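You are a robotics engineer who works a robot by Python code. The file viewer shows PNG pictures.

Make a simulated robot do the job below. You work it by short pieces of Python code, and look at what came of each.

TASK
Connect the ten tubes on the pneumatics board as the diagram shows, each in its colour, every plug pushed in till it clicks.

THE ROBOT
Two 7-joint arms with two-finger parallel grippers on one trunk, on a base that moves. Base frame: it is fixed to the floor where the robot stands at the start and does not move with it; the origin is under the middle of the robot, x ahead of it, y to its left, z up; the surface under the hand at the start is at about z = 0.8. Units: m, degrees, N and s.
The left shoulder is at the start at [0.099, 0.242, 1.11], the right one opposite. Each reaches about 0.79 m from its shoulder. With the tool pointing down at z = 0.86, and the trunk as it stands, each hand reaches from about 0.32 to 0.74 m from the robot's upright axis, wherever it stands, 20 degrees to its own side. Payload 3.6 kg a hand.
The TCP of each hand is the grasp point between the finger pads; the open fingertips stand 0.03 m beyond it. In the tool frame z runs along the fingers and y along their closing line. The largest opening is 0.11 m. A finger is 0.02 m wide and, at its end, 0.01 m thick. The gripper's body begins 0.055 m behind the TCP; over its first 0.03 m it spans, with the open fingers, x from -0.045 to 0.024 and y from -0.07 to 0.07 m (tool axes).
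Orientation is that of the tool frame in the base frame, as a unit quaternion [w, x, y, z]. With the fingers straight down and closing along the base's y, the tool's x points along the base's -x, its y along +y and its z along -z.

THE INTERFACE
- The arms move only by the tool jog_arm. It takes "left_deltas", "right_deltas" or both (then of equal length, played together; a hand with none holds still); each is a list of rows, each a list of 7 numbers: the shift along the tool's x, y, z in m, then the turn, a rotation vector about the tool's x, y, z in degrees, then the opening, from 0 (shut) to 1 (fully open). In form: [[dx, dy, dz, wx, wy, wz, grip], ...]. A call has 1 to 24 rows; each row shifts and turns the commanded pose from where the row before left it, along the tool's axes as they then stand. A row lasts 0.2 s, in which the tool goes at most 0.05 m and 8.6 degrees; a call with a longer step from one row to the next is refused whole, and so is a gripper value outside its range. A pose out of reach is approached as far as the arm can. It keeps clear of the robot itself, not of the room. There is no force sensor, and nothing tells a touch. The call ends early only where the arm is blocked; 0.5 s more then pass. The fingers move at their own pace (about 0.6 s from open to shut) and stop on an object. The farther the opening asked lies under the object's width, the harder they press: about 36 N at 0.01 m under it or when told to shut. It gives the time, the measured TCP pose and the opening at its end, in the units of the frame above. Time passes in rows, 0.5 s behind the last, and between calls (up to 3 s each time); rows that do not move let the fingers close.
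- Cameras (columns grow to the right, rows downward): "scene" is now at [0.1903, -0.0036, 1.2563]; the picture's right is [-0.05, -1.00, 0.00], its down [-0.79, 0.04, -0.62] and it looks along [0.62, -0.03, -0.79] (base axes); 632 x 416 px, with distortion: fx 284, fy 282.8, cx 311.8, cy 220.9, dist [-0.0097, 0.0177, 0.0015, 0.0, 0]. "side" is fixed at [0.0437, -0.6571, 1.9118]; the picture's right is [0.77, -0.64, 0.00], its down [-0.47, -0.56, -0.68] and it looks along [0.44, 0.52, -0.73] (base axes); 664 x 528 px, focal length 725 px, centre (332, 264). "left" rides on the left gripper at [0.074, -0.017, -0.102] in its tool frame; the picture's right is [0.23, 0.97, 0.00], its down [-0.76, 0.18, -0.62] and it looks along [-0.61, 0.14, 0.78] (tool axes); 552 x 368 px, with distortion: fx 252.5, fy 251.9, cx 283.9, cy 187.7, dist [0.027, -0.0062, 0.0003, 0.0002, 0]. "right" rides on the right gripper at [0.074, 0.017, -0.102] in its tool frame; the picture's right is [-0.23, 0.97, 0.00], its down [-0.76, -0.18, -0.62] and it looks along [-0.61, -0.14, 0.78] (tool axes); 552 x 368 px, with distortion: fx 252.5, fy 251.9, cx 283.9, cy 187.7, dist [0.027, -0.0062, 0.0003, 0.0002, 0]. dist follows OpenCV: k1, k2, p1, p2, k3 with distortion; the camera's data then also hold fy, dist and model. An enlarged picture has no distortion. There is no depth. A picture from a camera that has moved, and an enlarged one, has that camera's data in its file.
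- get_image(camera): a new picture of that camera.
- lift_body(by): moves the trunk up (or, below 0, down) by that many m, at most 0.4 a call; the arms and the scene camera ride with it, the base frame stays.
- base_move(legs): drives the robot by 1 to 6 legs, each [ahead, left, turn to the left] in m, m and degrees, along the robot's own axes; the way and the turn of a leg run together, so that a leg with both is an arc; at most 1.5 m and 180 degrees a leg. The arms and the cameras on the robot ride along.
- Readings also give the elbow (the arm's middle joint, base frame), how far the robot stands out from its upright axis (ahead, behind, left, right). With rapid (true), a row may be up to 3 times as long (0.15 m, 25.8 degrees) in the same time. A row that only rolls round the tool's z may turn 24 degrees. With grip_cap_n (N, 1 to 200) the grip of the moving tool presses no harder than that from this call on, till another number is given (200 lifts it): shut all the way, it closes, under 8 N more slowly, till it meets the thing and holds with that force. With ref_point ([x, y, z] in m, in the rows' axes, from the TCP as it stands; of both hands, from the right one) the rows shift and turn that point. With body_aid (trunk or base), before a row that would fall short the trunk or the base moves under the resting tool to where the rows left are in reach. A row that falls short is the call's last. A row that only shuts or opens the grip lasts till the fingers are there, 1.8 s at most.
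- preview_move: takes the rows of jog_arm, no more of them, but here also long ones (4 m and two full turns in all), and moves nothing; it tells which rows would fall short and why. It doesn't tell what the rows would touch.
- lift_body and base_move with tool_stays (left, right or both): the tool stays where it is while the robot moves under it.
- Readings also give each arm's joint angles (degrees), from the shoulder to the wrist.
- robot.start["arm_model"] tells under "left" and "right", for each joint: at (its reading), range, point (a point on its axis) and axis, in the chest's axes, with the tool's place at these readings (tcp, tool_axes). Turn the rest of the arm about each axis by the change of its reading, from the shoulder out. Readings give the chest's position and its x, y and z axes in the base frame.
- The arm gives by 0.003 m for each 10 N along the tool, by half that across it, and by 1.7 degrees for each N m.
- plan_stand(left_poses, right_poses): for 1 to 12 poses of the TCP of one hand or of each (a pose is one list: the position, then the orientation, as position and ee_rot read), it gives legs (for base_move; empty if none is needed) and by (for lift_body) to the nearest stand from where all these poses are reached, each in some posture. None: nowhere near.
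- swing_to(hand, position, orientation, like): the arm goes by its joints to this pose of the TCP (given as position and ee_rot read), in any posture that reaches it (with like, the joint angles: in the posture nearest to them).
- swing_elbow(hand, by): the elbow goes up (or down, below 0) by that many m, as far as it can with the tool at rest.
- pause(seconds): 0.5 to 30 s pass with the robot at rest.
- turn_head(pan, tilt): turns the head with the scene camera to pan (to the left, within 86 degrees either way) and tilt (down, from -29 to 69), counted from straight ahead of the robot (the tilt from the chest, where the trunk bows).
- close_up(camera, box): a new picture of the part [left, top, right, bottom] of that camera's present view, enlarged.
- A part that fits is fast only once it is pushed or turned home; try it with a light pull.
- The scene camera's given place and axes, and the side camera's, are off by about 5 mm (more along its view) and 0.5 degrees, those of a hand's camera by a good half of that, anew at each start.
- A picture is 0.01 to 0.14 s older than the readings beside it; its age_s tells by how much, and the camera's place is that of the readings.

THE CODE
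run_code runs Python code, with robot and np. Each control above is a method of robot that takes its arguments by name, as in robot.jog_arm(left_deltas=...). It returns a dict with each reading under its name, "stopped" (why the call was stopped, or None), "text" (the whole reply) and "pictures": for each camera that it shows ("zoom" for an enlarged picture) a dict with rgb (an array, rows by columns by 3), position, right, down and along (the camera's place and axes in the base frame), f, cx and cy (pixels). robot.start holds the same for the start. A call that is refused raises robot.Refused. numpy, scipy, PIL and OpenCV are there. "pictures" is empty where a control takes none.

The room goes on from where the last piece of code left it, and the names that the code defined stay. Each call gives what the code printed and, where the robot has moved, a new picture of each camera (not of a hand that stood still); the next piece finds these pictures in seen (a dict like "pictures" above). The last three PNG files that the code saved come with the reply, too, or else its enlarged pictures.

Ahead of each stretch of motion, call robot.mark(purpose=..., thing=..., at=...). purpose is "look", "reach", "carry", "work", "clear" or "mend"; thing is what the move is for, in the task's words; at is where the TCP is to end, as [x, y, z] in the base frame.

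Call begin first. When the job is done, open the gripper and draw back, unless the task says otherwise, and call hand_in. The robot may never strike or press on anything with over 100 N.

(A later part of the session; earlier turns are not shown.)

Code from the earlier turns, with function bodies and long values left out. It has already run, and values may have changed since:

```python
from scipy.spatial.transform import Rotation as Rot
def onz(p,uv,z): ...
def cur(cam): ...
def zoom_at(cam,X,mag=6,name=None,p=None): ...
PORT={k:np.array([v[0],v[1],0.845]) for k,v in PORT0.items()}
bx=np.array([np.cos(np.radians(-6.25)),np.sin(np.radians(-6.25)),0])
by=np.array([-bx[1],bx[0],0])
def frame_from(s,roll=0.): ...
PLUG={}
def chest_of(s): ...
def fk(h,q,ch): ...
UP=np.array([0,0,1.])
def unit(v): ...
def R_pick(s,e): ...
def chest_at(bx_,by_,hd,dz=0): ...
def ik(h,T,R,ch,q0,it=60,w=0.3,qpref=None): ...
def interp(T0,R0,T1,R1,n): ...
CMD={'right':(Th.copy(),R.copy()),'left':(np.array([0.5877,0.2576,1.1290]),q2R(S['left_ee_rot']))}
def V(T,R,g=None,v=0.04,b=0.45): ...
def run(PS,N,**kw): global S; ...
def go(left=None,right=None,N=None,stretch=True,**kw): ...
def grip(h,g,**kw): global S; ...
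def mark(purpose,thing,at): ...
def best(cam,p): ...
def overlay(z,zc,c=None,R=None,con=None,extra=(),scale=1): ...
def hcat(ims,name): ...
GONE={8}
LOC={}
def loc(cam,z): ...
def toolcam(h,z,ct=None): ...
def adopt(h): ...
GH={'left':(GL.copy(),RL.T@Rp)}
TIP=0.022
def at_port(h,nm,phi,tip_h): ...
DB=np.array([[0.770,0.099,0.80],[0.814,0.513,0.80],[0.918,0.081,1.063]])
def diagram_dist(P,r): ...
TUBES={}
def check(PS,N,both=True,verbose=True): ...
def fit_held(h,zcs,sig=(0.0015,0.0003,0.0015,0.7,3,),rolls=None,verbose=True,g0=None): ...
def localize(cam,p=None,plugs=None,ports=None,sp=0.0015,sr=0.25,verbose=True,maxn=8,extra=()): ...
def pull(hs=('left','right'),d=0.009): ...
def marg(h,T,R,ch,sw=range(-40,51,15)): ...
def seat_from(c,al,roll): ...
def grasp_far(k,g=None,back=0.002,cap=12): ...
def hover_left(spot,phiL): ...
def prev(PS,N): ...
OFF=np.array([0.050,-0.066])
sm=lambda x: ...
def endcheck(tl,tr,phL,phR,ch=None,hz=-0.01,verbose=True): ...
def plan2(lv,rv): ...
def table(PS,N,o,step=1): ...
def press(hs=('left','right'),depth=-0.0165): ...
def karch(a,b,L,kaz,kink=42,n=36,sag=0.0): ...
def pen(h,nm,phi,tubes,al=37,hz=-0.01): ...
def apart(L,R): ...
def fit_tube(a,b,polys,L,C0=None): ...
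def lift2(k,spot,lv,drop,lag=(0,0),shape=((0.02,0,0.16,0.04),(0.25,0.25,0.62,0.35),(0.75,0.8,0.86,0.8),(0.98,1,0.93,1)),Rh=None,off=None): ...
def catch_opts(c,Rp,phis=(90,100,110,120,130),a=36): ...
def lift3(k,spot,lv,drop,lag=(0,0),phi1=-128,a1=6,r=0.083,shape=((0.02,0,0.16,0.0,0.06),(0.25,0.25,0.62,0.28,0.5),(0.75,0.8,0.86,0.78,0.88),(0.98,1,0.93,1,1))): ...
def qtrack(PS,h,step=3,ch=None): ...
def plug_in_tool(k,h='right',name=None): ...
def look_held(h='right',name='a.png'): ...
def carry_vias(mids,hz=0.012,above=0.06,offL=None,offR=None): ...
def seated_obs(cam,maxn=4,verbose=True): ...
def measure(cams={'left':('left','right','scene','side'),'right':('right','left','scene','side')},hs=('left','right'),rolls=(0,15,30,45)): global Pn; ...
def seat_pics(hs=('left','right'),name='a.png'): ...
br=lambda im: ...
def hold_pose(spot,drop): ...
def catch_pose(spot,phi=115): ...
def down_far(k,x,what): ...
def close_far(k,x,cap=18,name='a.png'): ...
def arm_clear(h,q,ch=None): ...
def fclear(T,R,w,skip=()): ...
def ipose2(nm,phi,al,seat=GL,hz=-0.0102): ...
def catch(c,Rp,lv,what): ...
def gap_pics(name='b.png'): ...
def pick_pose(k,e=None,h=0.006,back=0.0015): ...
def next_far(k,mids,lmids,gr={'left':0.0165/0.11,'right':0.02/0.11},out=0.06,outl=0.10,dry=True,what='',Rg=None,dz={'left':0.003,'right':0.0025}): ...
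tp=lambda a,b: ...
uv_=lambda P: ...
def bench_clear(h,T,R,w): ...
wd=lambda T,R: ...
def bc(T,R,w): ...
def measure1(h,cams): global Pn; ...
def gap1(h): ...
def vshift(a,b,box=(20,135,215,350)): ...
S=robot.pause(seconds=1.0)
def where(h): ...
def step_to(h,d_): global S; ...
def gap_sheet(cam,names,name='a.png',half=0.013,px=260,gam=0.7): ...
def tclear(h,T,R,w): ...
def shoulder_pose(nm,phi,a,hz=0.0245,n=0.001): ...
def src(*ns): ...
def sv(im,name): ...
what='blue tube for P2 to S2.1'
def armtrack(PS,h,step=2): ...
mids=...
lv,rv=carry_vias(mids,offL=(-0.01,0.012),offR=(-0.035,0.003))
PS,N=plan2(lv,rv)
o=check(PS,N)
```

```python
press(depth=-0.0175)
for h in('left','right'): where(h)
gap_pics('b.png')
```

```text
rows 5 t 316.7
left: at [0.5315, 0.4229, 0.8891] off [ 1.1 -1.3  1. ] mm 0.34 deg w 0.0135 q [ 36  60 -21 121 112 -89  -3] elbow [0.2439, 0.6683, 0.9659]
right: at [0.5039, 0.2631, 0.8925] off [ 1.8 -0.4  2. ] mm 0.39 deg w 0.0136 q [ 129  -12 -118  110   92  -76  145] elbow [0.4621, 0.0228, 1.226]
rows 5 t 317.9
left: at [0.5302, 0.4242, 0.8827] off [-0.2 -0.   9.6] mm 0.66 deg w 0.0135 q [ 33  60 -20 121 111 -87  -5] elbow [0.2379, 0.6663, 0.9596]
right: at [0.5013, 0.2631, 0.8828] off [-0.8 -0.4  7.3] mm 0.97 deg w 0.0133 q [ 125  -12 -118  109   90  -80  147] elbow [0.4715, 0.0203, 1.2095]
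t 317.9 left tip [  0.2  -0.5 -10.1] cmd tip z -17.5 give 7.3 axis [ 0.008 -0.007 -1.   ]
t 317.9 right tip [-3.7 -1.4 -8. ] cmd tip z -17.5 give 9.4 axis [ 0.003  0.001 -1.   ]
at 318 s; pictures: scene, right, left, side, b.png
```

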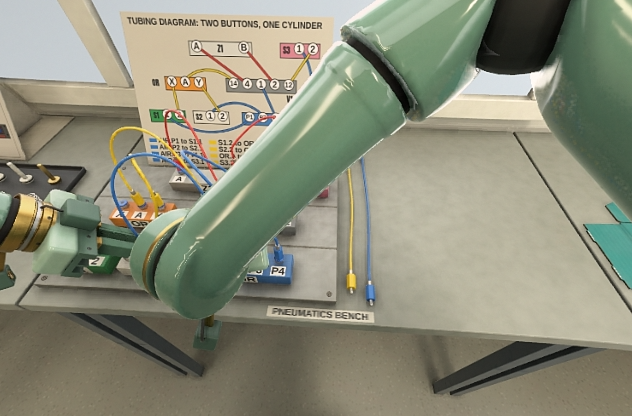

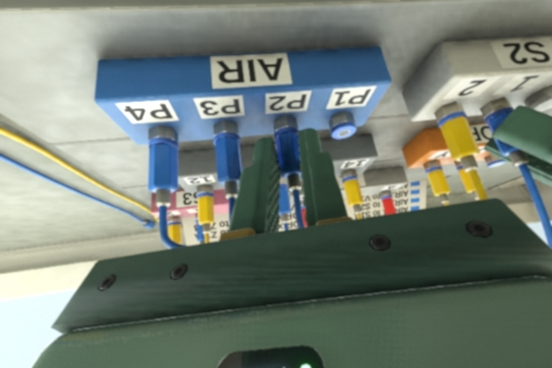

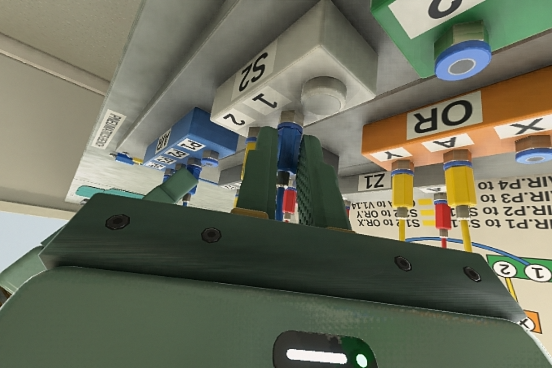

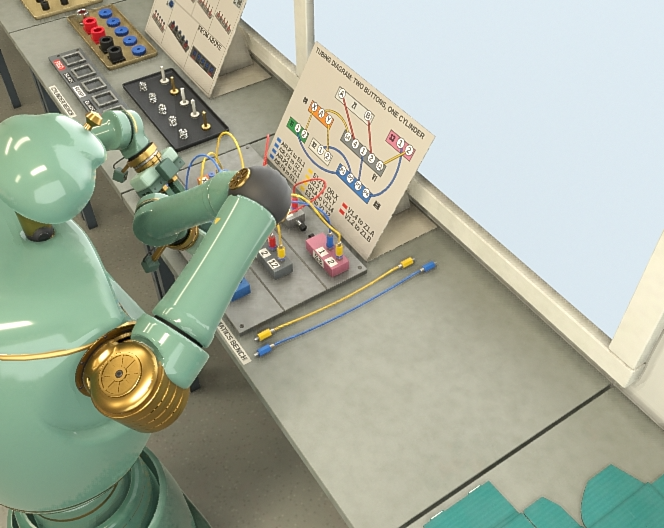

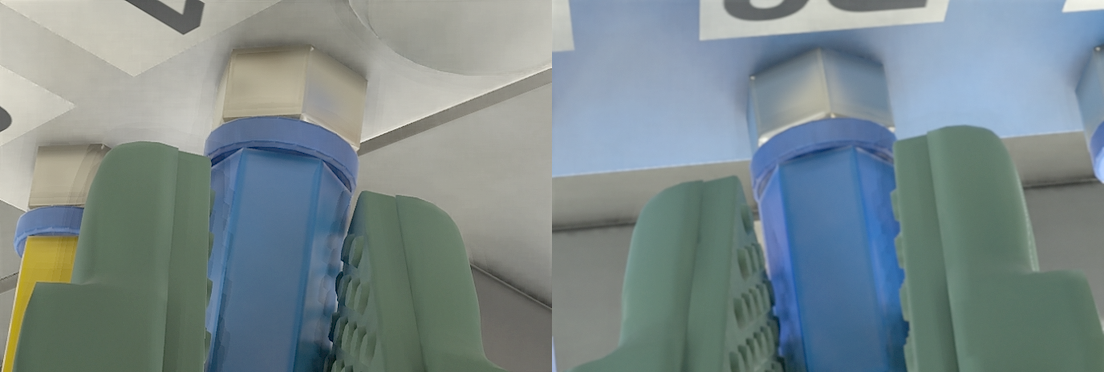

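```python
localize('right',maxn=2,sp=0.004,extra=seated_obs('right')); L=LOC['right']; Rp=L['R']@GH['right'][1]; c=L['T']+L['R']@GH['right'][0]; print((c+Rp[:,0]*TIP-PORT['P2'])*1000); L['d']=np.zeros(6)
ims=[]
for cam,nm in(('left','P2'),('right','S2.1'),('right','P3')):
    z=zoom_at(cam,PORT[nm]-UP*0.004,6); ims.append(br(z['rgb'])[::-1,::-1])
sv(np.hstack(ims),'a.png')
```

```text
S2.2 [1.5 9.3] 0.27
   V1.14 [-0.6  8.7] 0.86
right seen ['P1', 'V1.14*'] dropped [] rms 0.26 
   true-cmd mm [-3.8 -1.4  9.4] deg [ 0.05 -0.17 -0.1 ]
[-3.6753 -1.3712 -7.9989]
at 318 s; pictures: a.png
```

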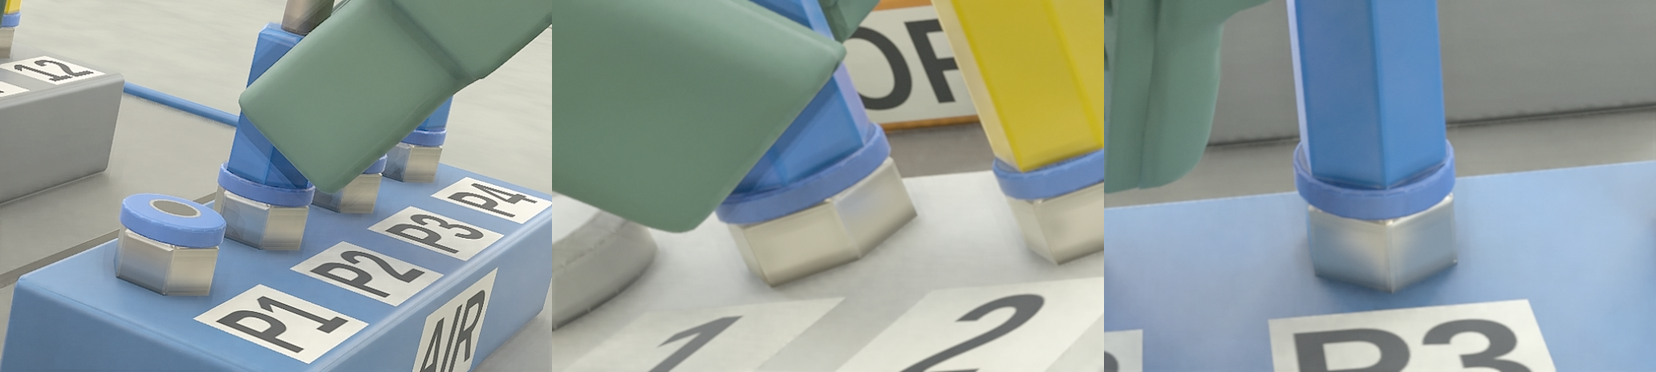

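```python
print(DB, PORT['S3.2'],PORT['S3.1'],bx,by)
print(np.round(TUBES['Y1'][::3],3))
z=zoom_at('side',np.array([0.77,0.08,0.83]),5); sv(br(z['rgb']),'a.png'); zs_=best('side',z)
z=zoom_at('scene',CMD['left'][0]-CMD['left'][1][:,2]*0.08,5); sv(br(z['rgb']),'b.png')
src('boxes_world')
```

```text
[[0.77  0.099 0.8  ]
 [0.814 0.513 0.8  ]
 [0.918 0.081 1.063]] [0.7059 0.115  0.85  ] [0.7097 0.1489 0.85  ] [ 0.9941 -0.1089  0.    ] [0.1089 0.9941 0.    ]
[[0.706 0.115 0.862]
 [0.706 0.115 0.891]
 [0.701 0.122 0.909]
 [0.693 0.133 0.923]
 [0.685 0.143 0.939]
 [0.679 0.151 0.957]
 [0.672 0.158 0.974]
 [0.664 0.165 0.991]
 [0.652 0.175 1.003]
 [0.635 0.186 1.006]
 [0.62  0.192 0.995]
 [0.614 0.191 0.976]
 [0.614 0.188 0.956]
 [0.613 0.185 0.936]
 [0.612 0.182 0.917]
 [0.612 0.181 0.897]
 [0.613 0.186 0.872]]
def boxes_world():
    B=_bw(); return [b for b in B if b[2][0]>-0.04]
at 318 s; pictures: a.png, b.png
```

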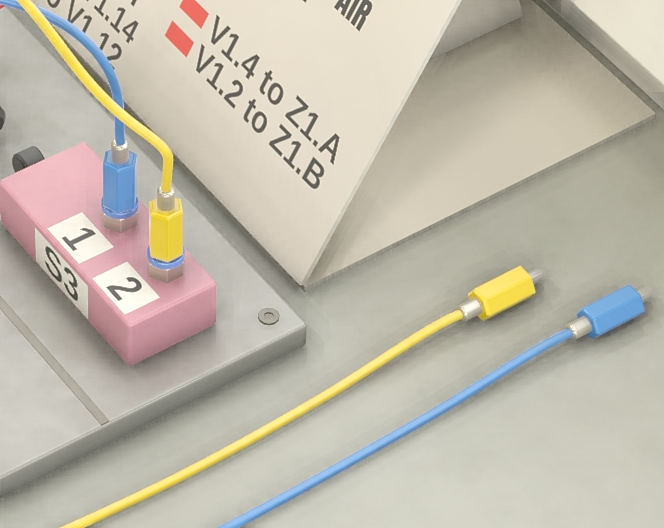

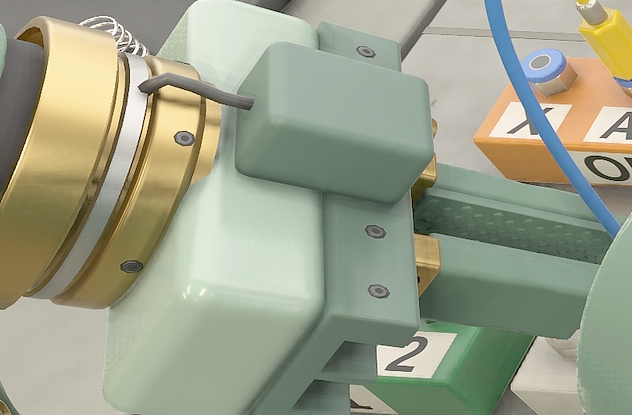

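```python
for nm,uv,zz in(('S3 far right top',(215,286),0.839),('S3 near right top',(128,332),0.839),('S3 far left top',(87,144),0.839),('board far right top',(305,322),0.813),('diagram corner',(303,286),0.80),('S3 near right bottom',(135,364),0.813),('F0 top',(505,283),0.811),('F1 top',(612,302),0.811)):
    X=onz(zs_,uv,zz); print(nm,np.round(X,4),'uv',np.round([(X-PORT['P4'])@bx,(X-PORT['P4'])@by],4))
print('S3.2 uv',[(PORT['S3.2']-PORT['P4'])@v for v in(bx,by)],'F0',[(PLUG[(0,'F')]['c']-PORT['P4'])@v for v in(bx,by)],'F1',[(PLUG[(1,'F')]['c']-PORT['P4'])@v for v in(bx,by)],'DB',[(DB[0]-PORT['P4'])@v for v in(bx,by)])
localize('scene',maxn=1,verbose=False); zc=loc('scene',z); T,R=CMD['left']; T=T+UP*0.0073
GB=[((-0.024,0.024),(-0.07,0.07),(-0.078,-0.055)),((-0.029,0.029),(-0.062,0.062),(-0.128,-0.078)),((-0.045,-0.024),(-0.018,0.018),(-0.098,-0.055))]
def box_edges(b):
    import itertools
    C=[np.array(p) for p in itertools.product(*b)]; return [(p,q) for i,p in enumerate(C) for q in C[i+1:] if (p!=q).sum()==1]
ex=[(T+R@p,T+R@q) for b in GB for p,q in box_edges(b)]
sv(br(overlay(z,zc,extra=ex)),'b.png')
```

```text
S3 far right top [0.715  0.0947 0.839 ] uv [ 0.2114 -0.0776]
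S3 near right top [0.6715 0.0979 0.839 ] uv [ 0.1679 -0.0791]
S3 far left top [0.7273 0.1918 0.839 ] uv [0.213  0.0203]
board far right top [0.7465 0.0736 0.813 ] uv [ 0.245  -0.0952]
diagram corner [0.7679 0.0982 0.8   ] uv [ 0.2637 -0.0684]
S3 near right bottom [0.6776 0.1007 0.813 ] uv [ 0.1736 -0.0757]
F0 top [0.8268 0.0378 0.811 ] uv [ 0.3287 -0.122 ]
F1 top [0.8534 0.0014 0.811 ] uv [ 0.3592 -0.1553]
S3.2 uv [np.float64(0.20017546211398318), np.float64(-0.0583951414723961)] F0 [np.float64(0.32786166716288084), np.float64(-0.12184127111765299)] F1 [np.float64(0.35930616384731573), np.float64(-0.15539312675329922)] DB [np.float64(0.26562198502761025), np.float64(-0.06736086499308318)]
at 318 s; pictures: b.png
```

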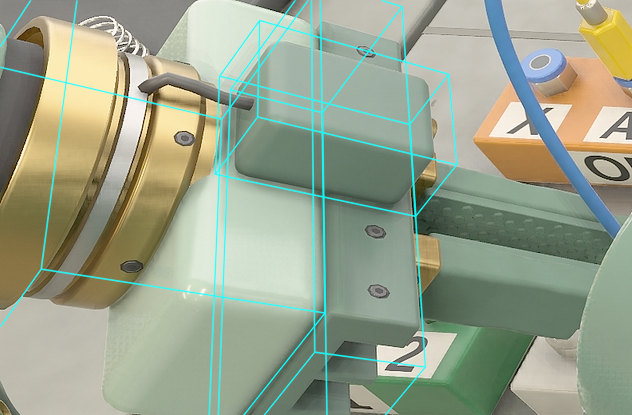

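```python
GB=[((-0.024,0.024),(-0.07,0.07),(-0.078,-0.055)),((-0.026,0.026),(-0.061,0.061),(-0.113,-0.078)),((-0.045,-0.024),(-0.018,0.018),(-0.098,-0.055))]
def box_pts(b,st=0.004):
    ax=[np.linspace(a,c_,max(2,int((c_-a)/st)+1)) for a,c_ in b]; G=np.stack(np.meshgrid(*ax,indexing='ij'),-1).reshape(-1,3)
    on=sum(np.isclose(G[:,i],b[i][0])|np.isclose(G[:,i],b[i][1]) for i in range(3))>0; return G[on]
th=np.radians(np.arange(0,360,10))
BP=np.vstack([box_pts(b) for b in GB]+[np.c_[r*np.cos(th),r*np.sin(th),np.full(36,z_)] for r,z_ in((0.036,-0.115),(0.036,-0.13),(0.04,-0.145),(0.042,-0.16),(0.05,-0.18),(0.05,-0.2))])
def boxd(P,u,v,z):
    Q=np.c_[(P-PORT['P4'])@bx,(P-PORT['P4'])@by,P[:,2]]; lo=np.array([u[0],v[0],z[0]]); hi=np.array([u[1],v[1],z[1]]); d=np.maximum(lo-Q,Q-hi)
    return np.where((d>0).any(1),np.linalg.norm(np.maximum(d,0),axis=1),d.max(1)).min()
def f0clear(T,R):
    P=T+BP@R.T; D=P-PORT['S3.2']; pl=1
    for r,h0,h1 in((0.0085,-0.011,0.024),(0.004,0.024,0.034)):
        dr=np.hypot(D[:,0],D[:,1])-r; dh=np.maximum(h0-D[:,2],D[:,2]-h1); pl=min(pl,np.where((dr>0)&(dh>0),np.hypot(dr,dh),np.maximum(dr,dh)).min())
    tb=np.linalg.norm(P[:,None]-TUBES['Y1'][None,2:22],axis=2).min()-0.002
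    return np.round(1000*np.array([boxd(P,(0.168,0.214),(-0.079,0.021),(0.8,0.84)),pl,tb,boxd(P,(-0.05,0.245),(-0.0952,0.4),(0.7,0.813)),diagram_dist(P,0.002)]),1)
def pick_yaw(k,e,yaw,h=0.0072,back=0.002,right=0.0):
    g=PLUG[k]; s=Rot.from_euler('z',yaw,degrees=True).apply(g['s']); R=R_pick(s,e); corner=g['c']-UP*h-s*back+np.cross(s,UP)*right
    return corner-R@np.array([-0.01,0,0.03]),R
print('e yaw: S3 block, plug, tube, board, diagram')
for e in(34,38,42,45,48,52):
    for yaw in(0,4,8,12): print(e,yaw,f0clear(*pick_yaw((0,'F'),e,yaw,h=0.0064)))
```

```text
e yaw: S3 block, plug, tube, board, diagram
34 0 [12.2 -5.7  7.4  9.4 26.8]
34 4 [10.   2.5 10.1 15.4 30.3]
34 8 [ 8.2 10.9 17.5 21.4 33.7]
34 12 [ 7.4 13.7 25.4 21.4 37.4]
38 0 [20.3 -1.4  7.2 13.3 23.8]
38 4 [17.9  2.5 10.1 18.  27.3]
38 8 [15.6 10.9 17.4 23.6 30.7]
38 12 [14.3 16.  25.4 26.8 34.3]
42 0 [26.2  5.1  7.3 18.4 20.4]
42 4 [25.4  7.2  9.8 22.  23.9]
42 8 [23.2 11.8 17.5 26.6 27.3]
42 12 [21.7 18.9 25.4 31.8 30.8]
45 0 [28.8 10.5 11.8 22.5 17.6]
45 4 [31.1 10.9 12.3 25.5 21.1]
45 8 [28.9 15.4 18.  29.4 24.4]
45 12 [26.8 20.3 25.4 34.1 28. ]
48 0 [32.  17.6 16.5 26.6 14.6]
48 4 [36.8 16.8 15.7 29.1 18.1]
48 8 [34.6 19.6 19.3 32.5 21.4]
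48 12 [32.  23.4 25.8 36.6 24.9]
52 0 [37.  27.5 24.7 32.1 10.3]
52 4 [41.1 25.7 23.  34.1 13.8]
52 8 [41.6 26.3 24.6 36.9 17.1]
52 12 [38.5 28.7 28.7 40.4 20.6]
at 318 s; pictures: none, as the robot has not moved
```

```python
z=zoom_at('scene',np.array([0.55,0.38,0.96]),3); sv(br(z['rgb']),'a.png')
z=zoom_at('side',np.array([0.55,0.38,0.96]),4); sv(br(z['rgb']),'b.png')
k=(0,'F'); Rg=pick_yaw(k,45,2,h=0.006,back=0.002)
ch=chest_of(S)
print('pick margin',marg('right',*Rg,ch),f0clear(*Rg),f0clear(Rg[0]+UP*0.02,Rg[1]),f0clear(Rg[0]+UP*0.06,Rg[1]))
g45=seat_from([-0.01+0.0057*0.707+0.002*0.707,0,0.03-0.0057*0.707+0.002*0.707],45,0); print(g45[0])
GHs=dict(GH); GH['right']=g45
for b_ in((0.08,0.30,0),(0.08,0.34,0),(0.08,0.38,0),(0.07,0.33,8),(0.06,0.30,12),(0.08,0.26,15)):
    ch_=chest_at(*b_)
    print(b_,'R',[(pr,marg('right',*at_port('right','S1.2',pr,-0.01),ch_)) for pr in(170,180,190,200,210)],'L',[(pl,marg('left',*at_port('left','OR.X',pl,-0.01),ch_)) for pl in(90,100,110,120)])
GH.update(GHs)
```

```text
pick margin 44 [31.8 10.1 11.2 24.2 19.5] [40.1 23.3 16.3 42.8 29.4] [66.4 51.5 40.2 82.1 49.1]
[-0.0046  0.      0.0274]
(0.08, 0.3, 0) R [(170, -1), (180, -1), (190, 4), (200, 9), (210, 14)] L [(90, 41), (100, 48), (110, 46), (120, 40)]
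(0.08, 0.34, 0) R [(170, 1), (180, 6), (190, 11), (200, 16), (210, 21)] L [(90, 44), (100, 50), (110, 44), (120, 39)]
(0.08, 0.38, 0) R [(170, 6), (180, 13), (190, 18), (200, 23), (210, 28)] L [(90, 48), (100, 50), (110, 44), (120, 38)]
(0.07, 0.33, 8) R [(170, 4), (180, 14), (190, 18), (200, 23), (210, 29)] L [(90, 44), (100, 48), (110, 54), (120, 51)]
(0.06, 0.3, 12) R [(170, 6), (180, 14), (190, 18), (200, 23), (210, 28)] L [(90, 39), (100, 43), (110, 50), (120, 53)]
(0.08, 0.26, 15) R [(170, 2), (180, 9), (190, 14), (200, 19), (210, 24)] L [(90, 40), (100, 44), (110, 47), (120, 54)]
at 318 s; pictures: a.png, b.png
```

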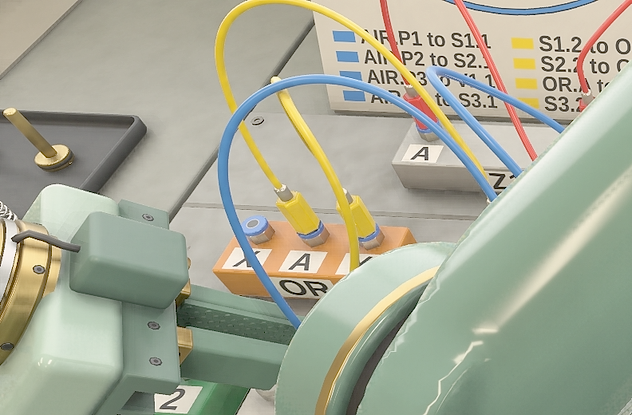

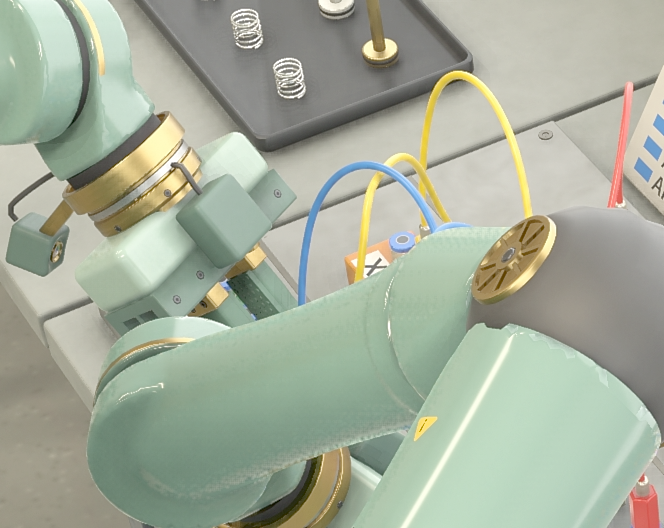

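```python
TUBES['B2']=karch('P2','S2.1',0.345,30,kink=8)
z=zoom_at('scene',np.array([0.55,0.38,0.96]),3); sv(br(overlay(z,best('scene',z),extra=list(zip(TUBES['B2'][:-1],TUBES['B2'][1:])))),'a.png')
C1=dict(CMD)
for h in CMD: CMD[h]=(CMD[h][0]+UP*0.009,CMD[h][1])
mids=[((0.462,0.16,1.01),0.12),((0.56,0.0,1.05),0.55),((0.75,-0.005,0.985),0.96)]
lm=[((0.50,0.45,1.06),None)]
PS=next_far(k,mids,lm,gr={'left':0.019/0.11,'right':0.0185/0.11},out=0.07,outl=0.08,dry=True,Rg=Rg,dz={'left':0.0015,'right':0.0015})
print([f0clear(*p[:2]).min() for p in PS['right'][-9:]]); armtrack(PS,'right'); print([round(wd(*p[:2]),2) for p in PS['left'][:14]])
CMD.update(C1)
```

```text
hands apart min 71 | ferrules apart max 549 end 549 | left: over things 2 diagram 249 tubes 5 | right: over things 3 diagram 28 tubes 6
0 [0.53  0.424 0.881] [0.502 0.263 0.883] [ 71 144   2 249   5   3 266   6]
2 [0.53  0.424 0.881] [0.502 0.263 0.883] [ 71 144   2 249   5   3 266   6]
4 [0.521 0.445 0.91 ] [0.482 0.26  0.913] [ 95 169  32 269  16  34 292  13]
6 [0.509 0.462 0.964] [0.464 0.23  0.96 ] [141 216  85 303  39  79 322  35]
8 [0.502 0.453 1.04 ] [0.467 0.172 0.998] [193 263 162 346  60 116 331  70]
10 [0.5  0.45 1.06] [0.483 0.129 1.016] [229 298 181 357  69 131 321  97]
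12 [0.5  0.45 1.06] [0.503 0.093 1.027] [268 331 181 357  69 178 308 126]
14 [0.5  0.45 1.06] [0.525 0.059 1.035] [309 363 181 357  69 185 295 145]
16 [0.5  0.45 1.06] [0.551 0.031 1.039] [347 392 181 357  69 188 278 152]
18 [0.5  0.45 1.06] [0.582 0.012 1.037] [366 417 181 357  69 186 255 152]
20 [0.5  0.45 1.06] [0.618 0.    1.029] [369 438 181 357  69 180 224 146]
22 [0.5  0.45 1.06] [ 0.66  -0.003  1.016] [371 457 181 357  69 169 185 121]
24 [0.5  0.45 1.06] [ 0.704 -0.002  0.999] [378 479 181 357  69 155 144  99]
26 [0.5  0.45 1.06] [0.753 0.005 0.969] [379 504 181 357  69 128  94  78]
28 [0.5  0.45 1.06] [0.792 0.031 0.911] [363 521 181 357  69  72  39  33]
30 [0.5  0.45 1.06] [0.808 0.039 0.859] [364 543 181 357  69  21  28  19]
rows 32 every row is in reach
[np.float64(116.4), np.float64(105.4), np.float64(95.7), np.float64(85.3), np.float64(66.9), np.float64(48.3), np.float64(34.2), np.float64(21.3), np.float64(16.3)]
right [(1, 15, 0, 'B3', 96), (3, 19, 0, 'B3', 106), (5, 19, 0, 'B3', 149), (7, 16, 0, 'B3', 195), (9, 10, 0, 'B3', 224), (11, 7, 0, 'B3', 242), (13, 6, 0, 'B3', 258), (15, 6, 0, 'Y1', 270), (17, 7, 0, 'Y1', 264), (19, 10, 0, 'Y1', 250), (21, 16, 0, 'Y1', 227), (23, 23, 0, 'Y1', 199), (25, 32, 0, 'Y1', 168), (27, 43, 0, 'Y1', 118), (29, 46, 0, 'Y1', 72), (31, 44, 0, 'Y1', 57)] [ 83  22 -80  72  52 -76 -91] [ 0.48 -0.16  1.01]
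[np.float64(0.35), np.float64(0.35), np.float64(0.35), np.float64(0.35), np.float64(0.34), np.float64(0.34), np.float64(0.34), np.float64(0.34), np.float64(0.34), np.float64(0.34), np.float64(0.34), np.float64(0.34), np.float64(0.34), np.float64(0.34)]
at 318 s; pictures: scene, side, a.png
```

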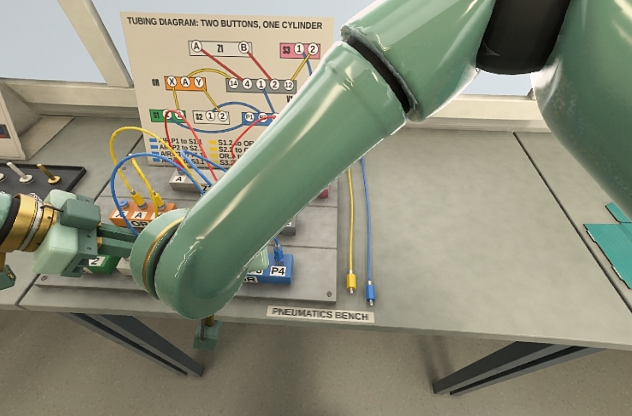

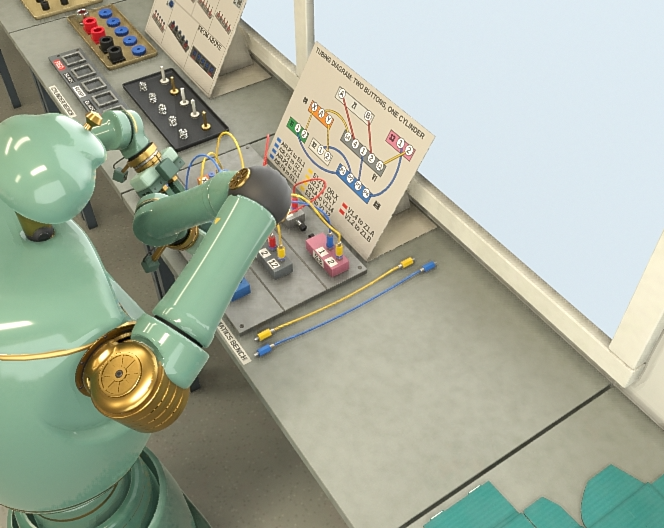

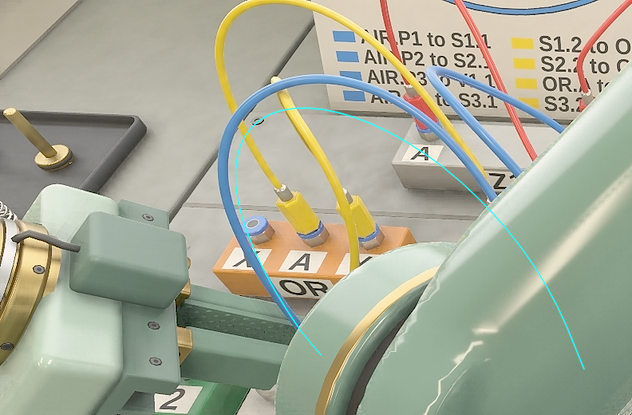

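```python
ga={h:gap1(h) for h in CMD}
pull(d=0.0092)
gb={h:gap1(h) for h in CMD}
for h in CMD: print(h,'moved in picture',vshift(ga[h],gb[h]))
where('left'); where('right')
sv(np.vstack([np.hstack([br(g_[h]) for h in('left','right')]) for g_ in(ga,gb)]),'a.png')
```

```text
rows 3 t 318.8
left: at [0.5313, 0.4242, 0.8829] off [ 0.9 -0.   0.6] mm 0.39 deg w 0.0135 q [ 35  60 -21 121 112 -89  -3] elbow [0.2409, 0.6681, 0.9623]
right: at [0.5037, 0.2628, 0.884] off [ 1.6 -0.7 -0.7] mm 0.43 deg w 0.0133 q [ 126  -12 -117  109   92  -80  145] elbow [0.4724, 0.0215, 1.2076]
right moved in picture (0.45, 0)
left moved in picture (0.2, 0)
t 318.8 left tip [  0.2  -0.5 -10.1] cmd tip z -8.3 give -1.7 axis [-0.005  0.    -1.   ]
t 318.8 right tip [  0.4  -0.1 -10.2] cmd tip z -8.3 give -1.8 axis [-0.003 -0.004 -1.   ]
at 319 s; pictures: scene, side, a.png
```

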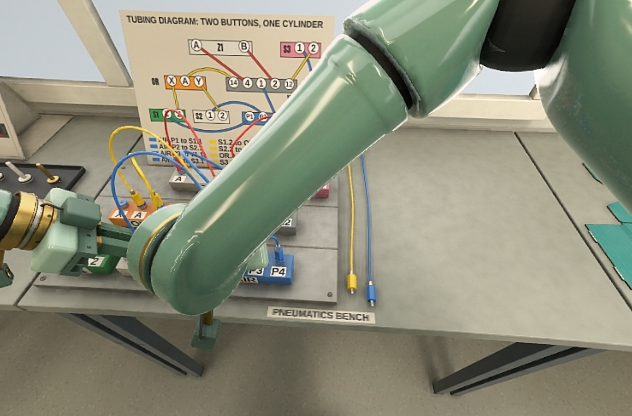

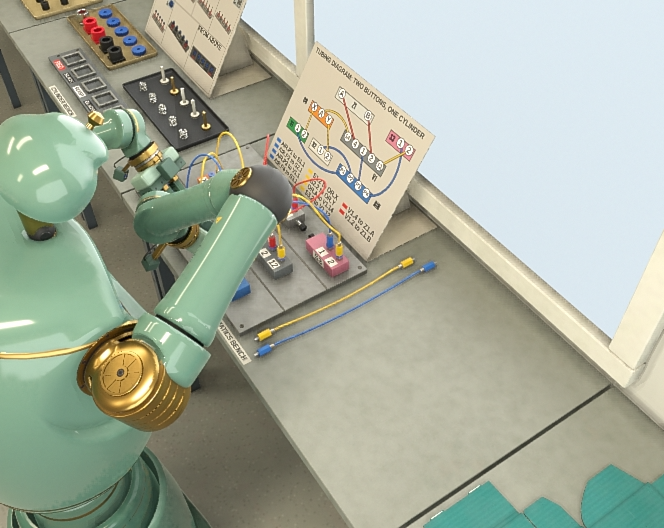

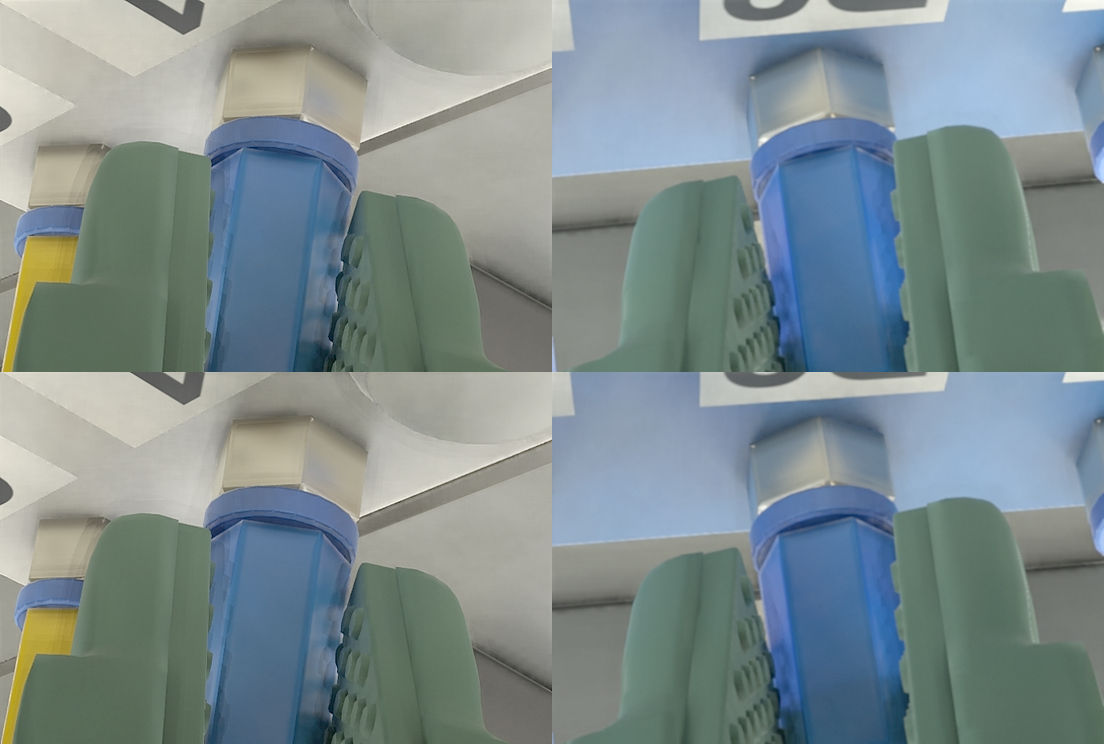

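```python
mids=[((0.478,0.16,1.025),0.12),((0.585,0.02,1.06),0.55),((0.75,-0.003,0.985),0.96)]
import io, contextlib
with contextlib.redirect_stdout(io.StringIO()) as f_:
    PS=next_far(k,mids,lm,gr={'left':0.019/0.11,'right':0.0185/0.11},out=0.07,outl=0.08,dry=True,Rg=Rg,dz={'left':0.0017,'right':0.0018})
t_=f_.getvalue().splitlines(); print(t_[0]); print(t_[-1]); armtrack(PS,'right')
N=len(PS['right']); n1=max(N-24,7); print(N,n1)
mark('clear','let go of the blue plugs in S2.1 and P2',PS['right'][n1-1][0]); run({h:PS[h][:n1] for h in PS},n1)
z=zoom_at('side',np.array([0.55,0.34,0.94]),4); sv(br(z['rgb']),'b.png')
```

```text
hands apart min 71 | ferrules apart max 549 end 549 | left: over things 2 diagram 249 tubes 5 | right: over things 3 diagram 28 tubes 6
rows 32 every row is in reach
right [(1, 15, 0, 'B3', 96), (3, 19, 0, 'B3', 106), (5, 18, 0, 'B3', 149), (7, 18, 0, 'B3', 191), (9, 13, 0, 'B3', 220), (11, 11, 0, 'B3', 236), (13, 11, 0, 'B3', 249), (15, 11, 0, 'Y1', 256), (17, 13, 0, 'Y1', 250), (19, 16, 0, 'Y1', 237), (21, 20, 0, 'Y1', 217), (23, 26, 0, 'Y1', 193), (25, 34, 0, 'Y1', 166), (27, 43, 0, 'Y1', 118), (29, 47, 0, 'Y1', 72), (31, 45, 0, 'Y1', 57)] [ 83  22 -80  73  52 -77 -91] [ 0.48 -0.16  1.01]
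32 8
rows 8 t 321.4
left: at [0.5052, 0.4566, 1.0026] off [ 0.1 -2.5  1.3] mm 0.14 deg w 0.0191 q [ 47  74 -16 124 134 -95   2] elbow [0.2288, 0.6995, 1.0441]
right: at [0.4722, 0.2009, 0.9878] off [ 0.3 -2.2  0.1] mm 0.12 deg w 0.0187 q [ 140    2 -107  126  105  -86  134] elbow [0.4451, -0.054, 1.2873]
at 321 s; pictures: scene, right, left, side, b.png
```

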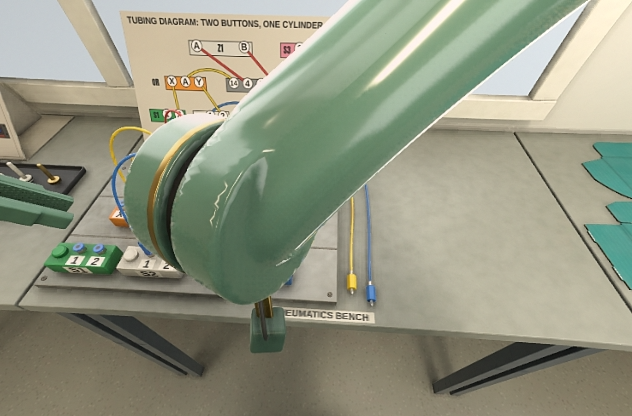

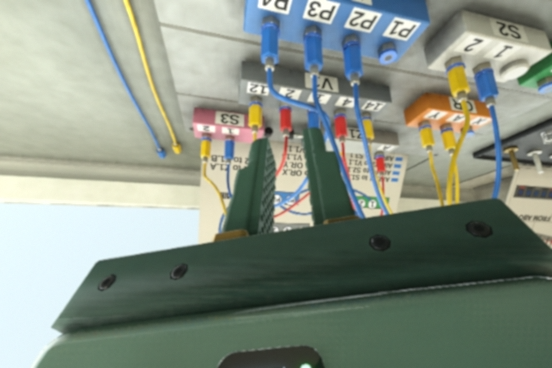

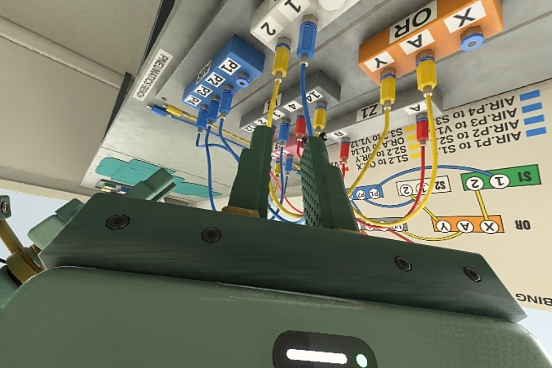

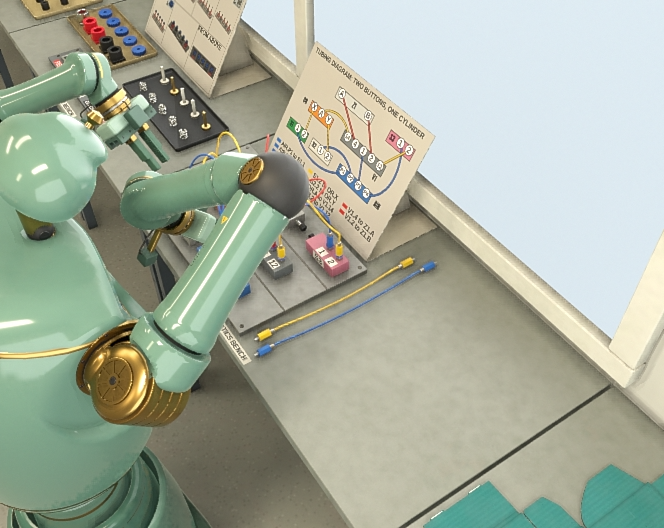

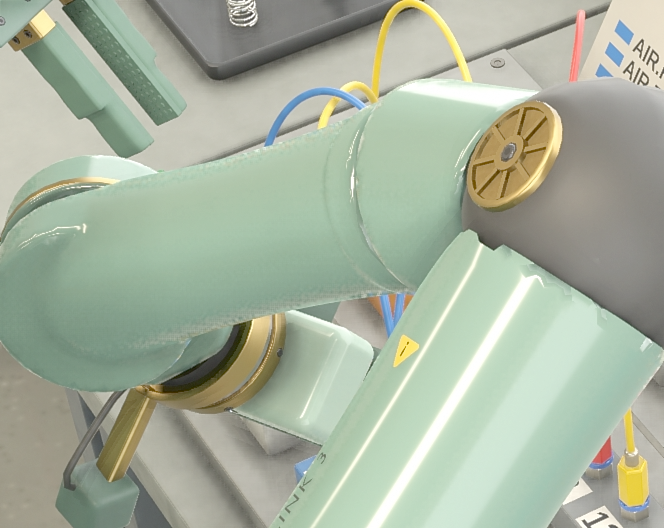

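```python
what='yellow tube for S1.2 to OR.X'
gap_sheet('right',['P4','P3','P2','S2.2','S2.1'],name='b.png')
mark('reach',what,PS['right'][-1][0]); run({h:PS[h][n1:] for h in PS},N-n1)
localize('right',maxn=5); adopt('right'); x=plug_in_tool(k,name='a.png')
print(f0clear(*CMD['right']))
z=zoom_at('side',np.array([0.75,0.09,0.87]),4); sv(br(z['rgb']),'c.png')
```

```text
rows 24 t 327.2
left: at [0.5011, 0.4481, 1.0625] off [ 1.1 -1.9  2.5] mm 0.14 deg w 0.0191 q [  65   72  -22  122  143 -105   14] elbow [0.2548, 0.6969, 1.0593]
right: at [0.8109, 0.0398, 0.8485] off [1.1 0.5 1.3] mm 0.10 deg w 0.0204 q [  98   22 -106   73   61  -65  -81] elbow [0.4951, -0.1565, 1.0731]
right seen [(0, 'F'), (1, 'F')] dropped [] rms 0.23 
   true-cmd mm [ 2.3 -0.1  0.4] deg [ 0.03 -0.1  -0.15]
plug seen off (world mm) [ 0.5  0.2 -2.8] -0.4 inl 0.98
[41.2 25.2 18.  43.  27.5]
at 327 s; pictures: scene, right, left, side, b.png, a.png, c.png
```

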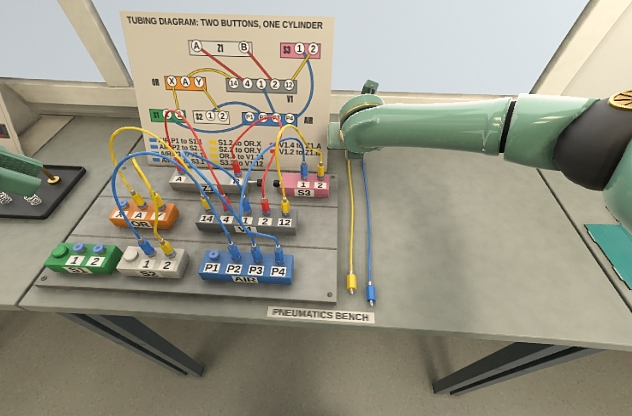

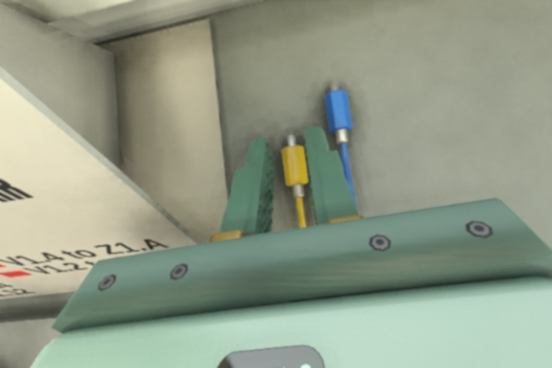

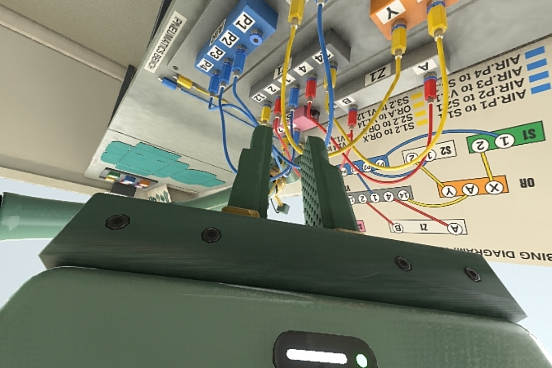

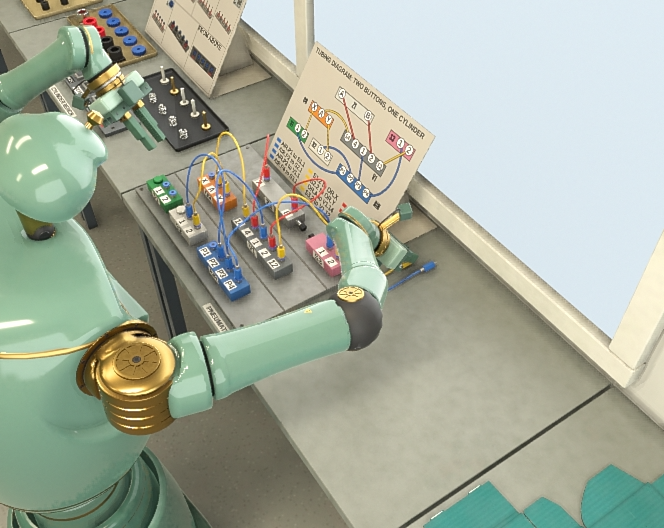

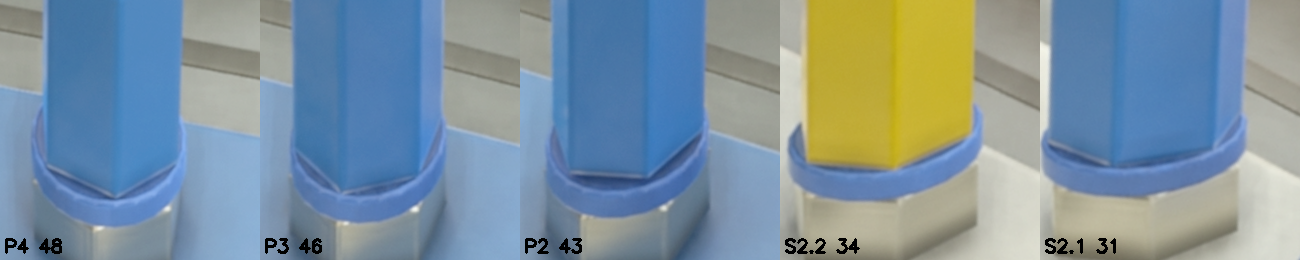

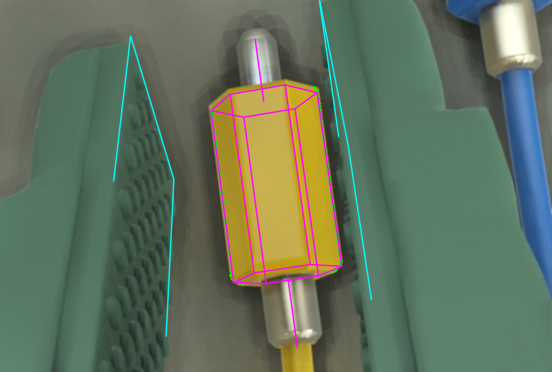

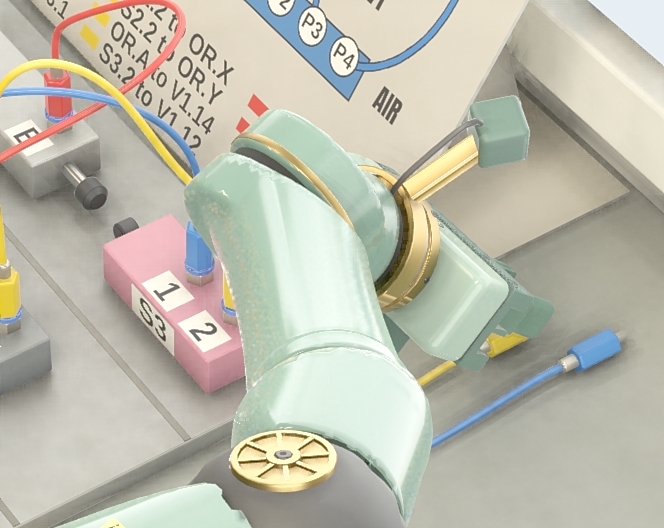

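```python
T,R=CMD['right']; xx=x[:3]+np.array([0,0,0.0011]); CMD['right']=(T-xx,R); PLUG[k]['s']=Rot.from_euler('z',x[3]).as_matrix()@PLUG[k]['s']
Tp,Rp_=pick_yaw(k,45,1.0,h=0.0072,back=0.0018); print(f0clear(Tp,Rp_))
mark('reach',what,Tp); go(right=[V(Tp+UP*0.012,Rp_,v=0.012,b=0.3),V(Tp,Rp_,v=0.007)])
x=plug_in_tool(k,name='c.png')
T,R=CMD['right']; Rp=frame_from(PLUG[k]['s']); c_=R.T@(PLUG[k]['c']+x[:3]-unit(R@[-0.51,0,0.85])*0.002-T); print(c_*1000)
z=zoom_at('right',c_,5,p=toolcam('right',cur('right')))
g=fit_held('right',[dict(best('right',z),own=True)],sig=(0.002,0.002,0.002,1,1),rolls=[0],g0=(c_,R.T@Rp))
d=g[0]-np.array([-0.01,0,0.03]); print('h',(R@d)[2]*1000,'back',(R@d)@PLUG[k]['s']*1000)
hcat([br(overlay(z,toolcam('right',z),*g)),br(z['rgb'])],'a.png')
z=zoom_at('scene',np.array([0.74,0.1,0.87]),5); sv(br(z['rgb']),'b.png')
```

```text
[29.5 10.  11.8 22.2 17.6]
rows 4 t 328.5
right: at [0.8102, 0.0382, 0.8286] off [ 0.1 -1.5  2.6] mm 0.30 deg w 0.0206 q [  96   20 -106   71   58  -65  -78] elbow [0.49, -0.1543, 1.059]
plug seen off (world mm) [ 1.3  1.  -4.2] -0.3 inl 0.95
[-4.7656 -1.1458 28.2778]
right seat [-2.75 -0.49 23.92] alpha 44.6 yaw 0.7 roll -2 shift s,y,n [-1.65 -0.49 -4.51] scores [132] [181] view offs [-0.  0.]
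h 9.42449974183071 back 0.8228215595215455
at 328 s; pictures: scene, right, side, c.png, a.png, b.png
```

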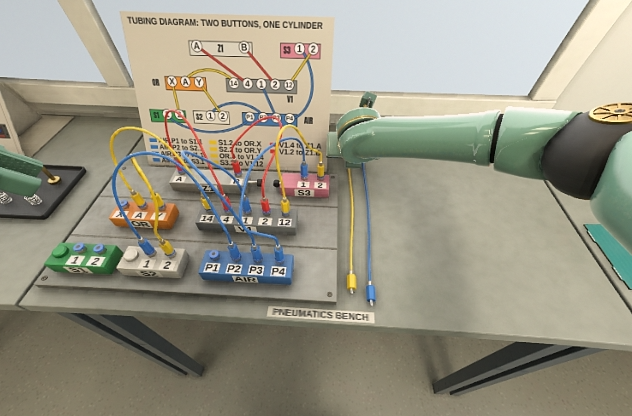

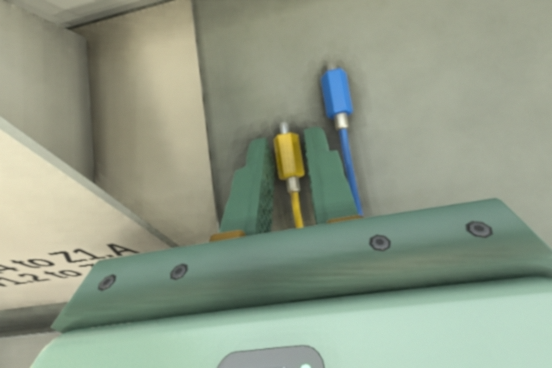

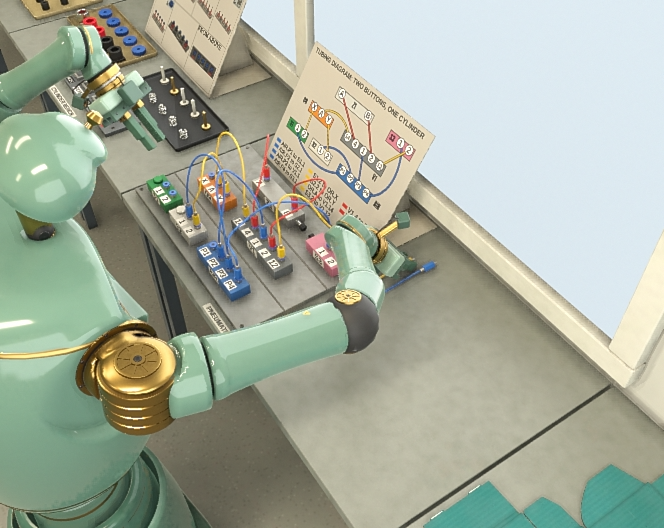

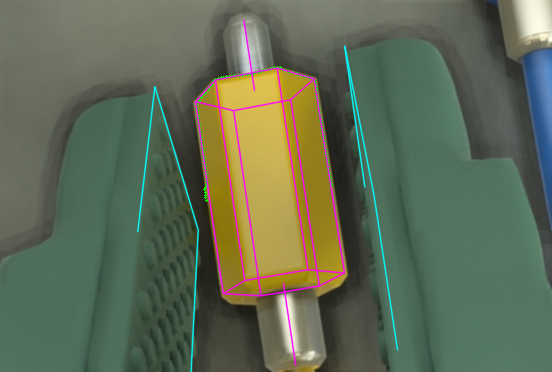

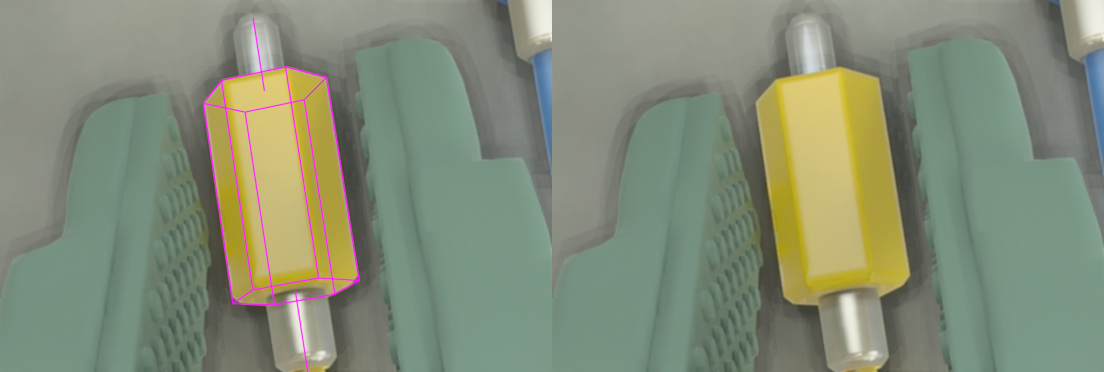

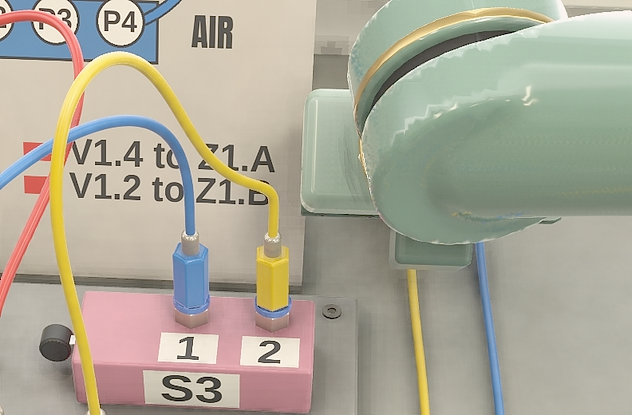

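```python
spot=(0.505,0.072)
mark('carry',what,np.r_[np.array(spot)+OFF,1.065])
grip('right',0.0,grip_cap_n=18); T,R=CMD['right']
GH['right']=seat_from([-0.0044,0,0.0270],45,0); GONE.add(0)
ps=[(T+UP*d_+np.array([-0.05,-0.12,0])*d_,R,0.0) for d_ in(0.004,0.014,0.03)]
run({'right':ps},3); look_held()
```

```text
grip None 329.0
right: at [0.81, 0.0385, 0.8286] off [-0.1 -1.2  2.6] mm 0.28 deg w 0.0141 q [  96   20 -106   71   58  -65  -78] elbow [0.4924, -0.1504, 1.0585]
rows 3 t 330.1
right: at [0.8069, 0.034, 0.8564] off [-1.7 -2.1  0.4] mm 0.15 deg w 0.014 q [ 100   22 -106   75   62  -67  -79] elbow [0.4953, -0.1606, 1.0792]
right seat [-4.08  0.06 27.16] alpha 45.0 yaw 0.4 roll -4 shift s,y,n [ 0.34  0.06 -0.12] scores [65, 66, 65, 57] [140] view offs [ 0. -0.]
at 330 s; pictures: scene, right, side, a.png
```

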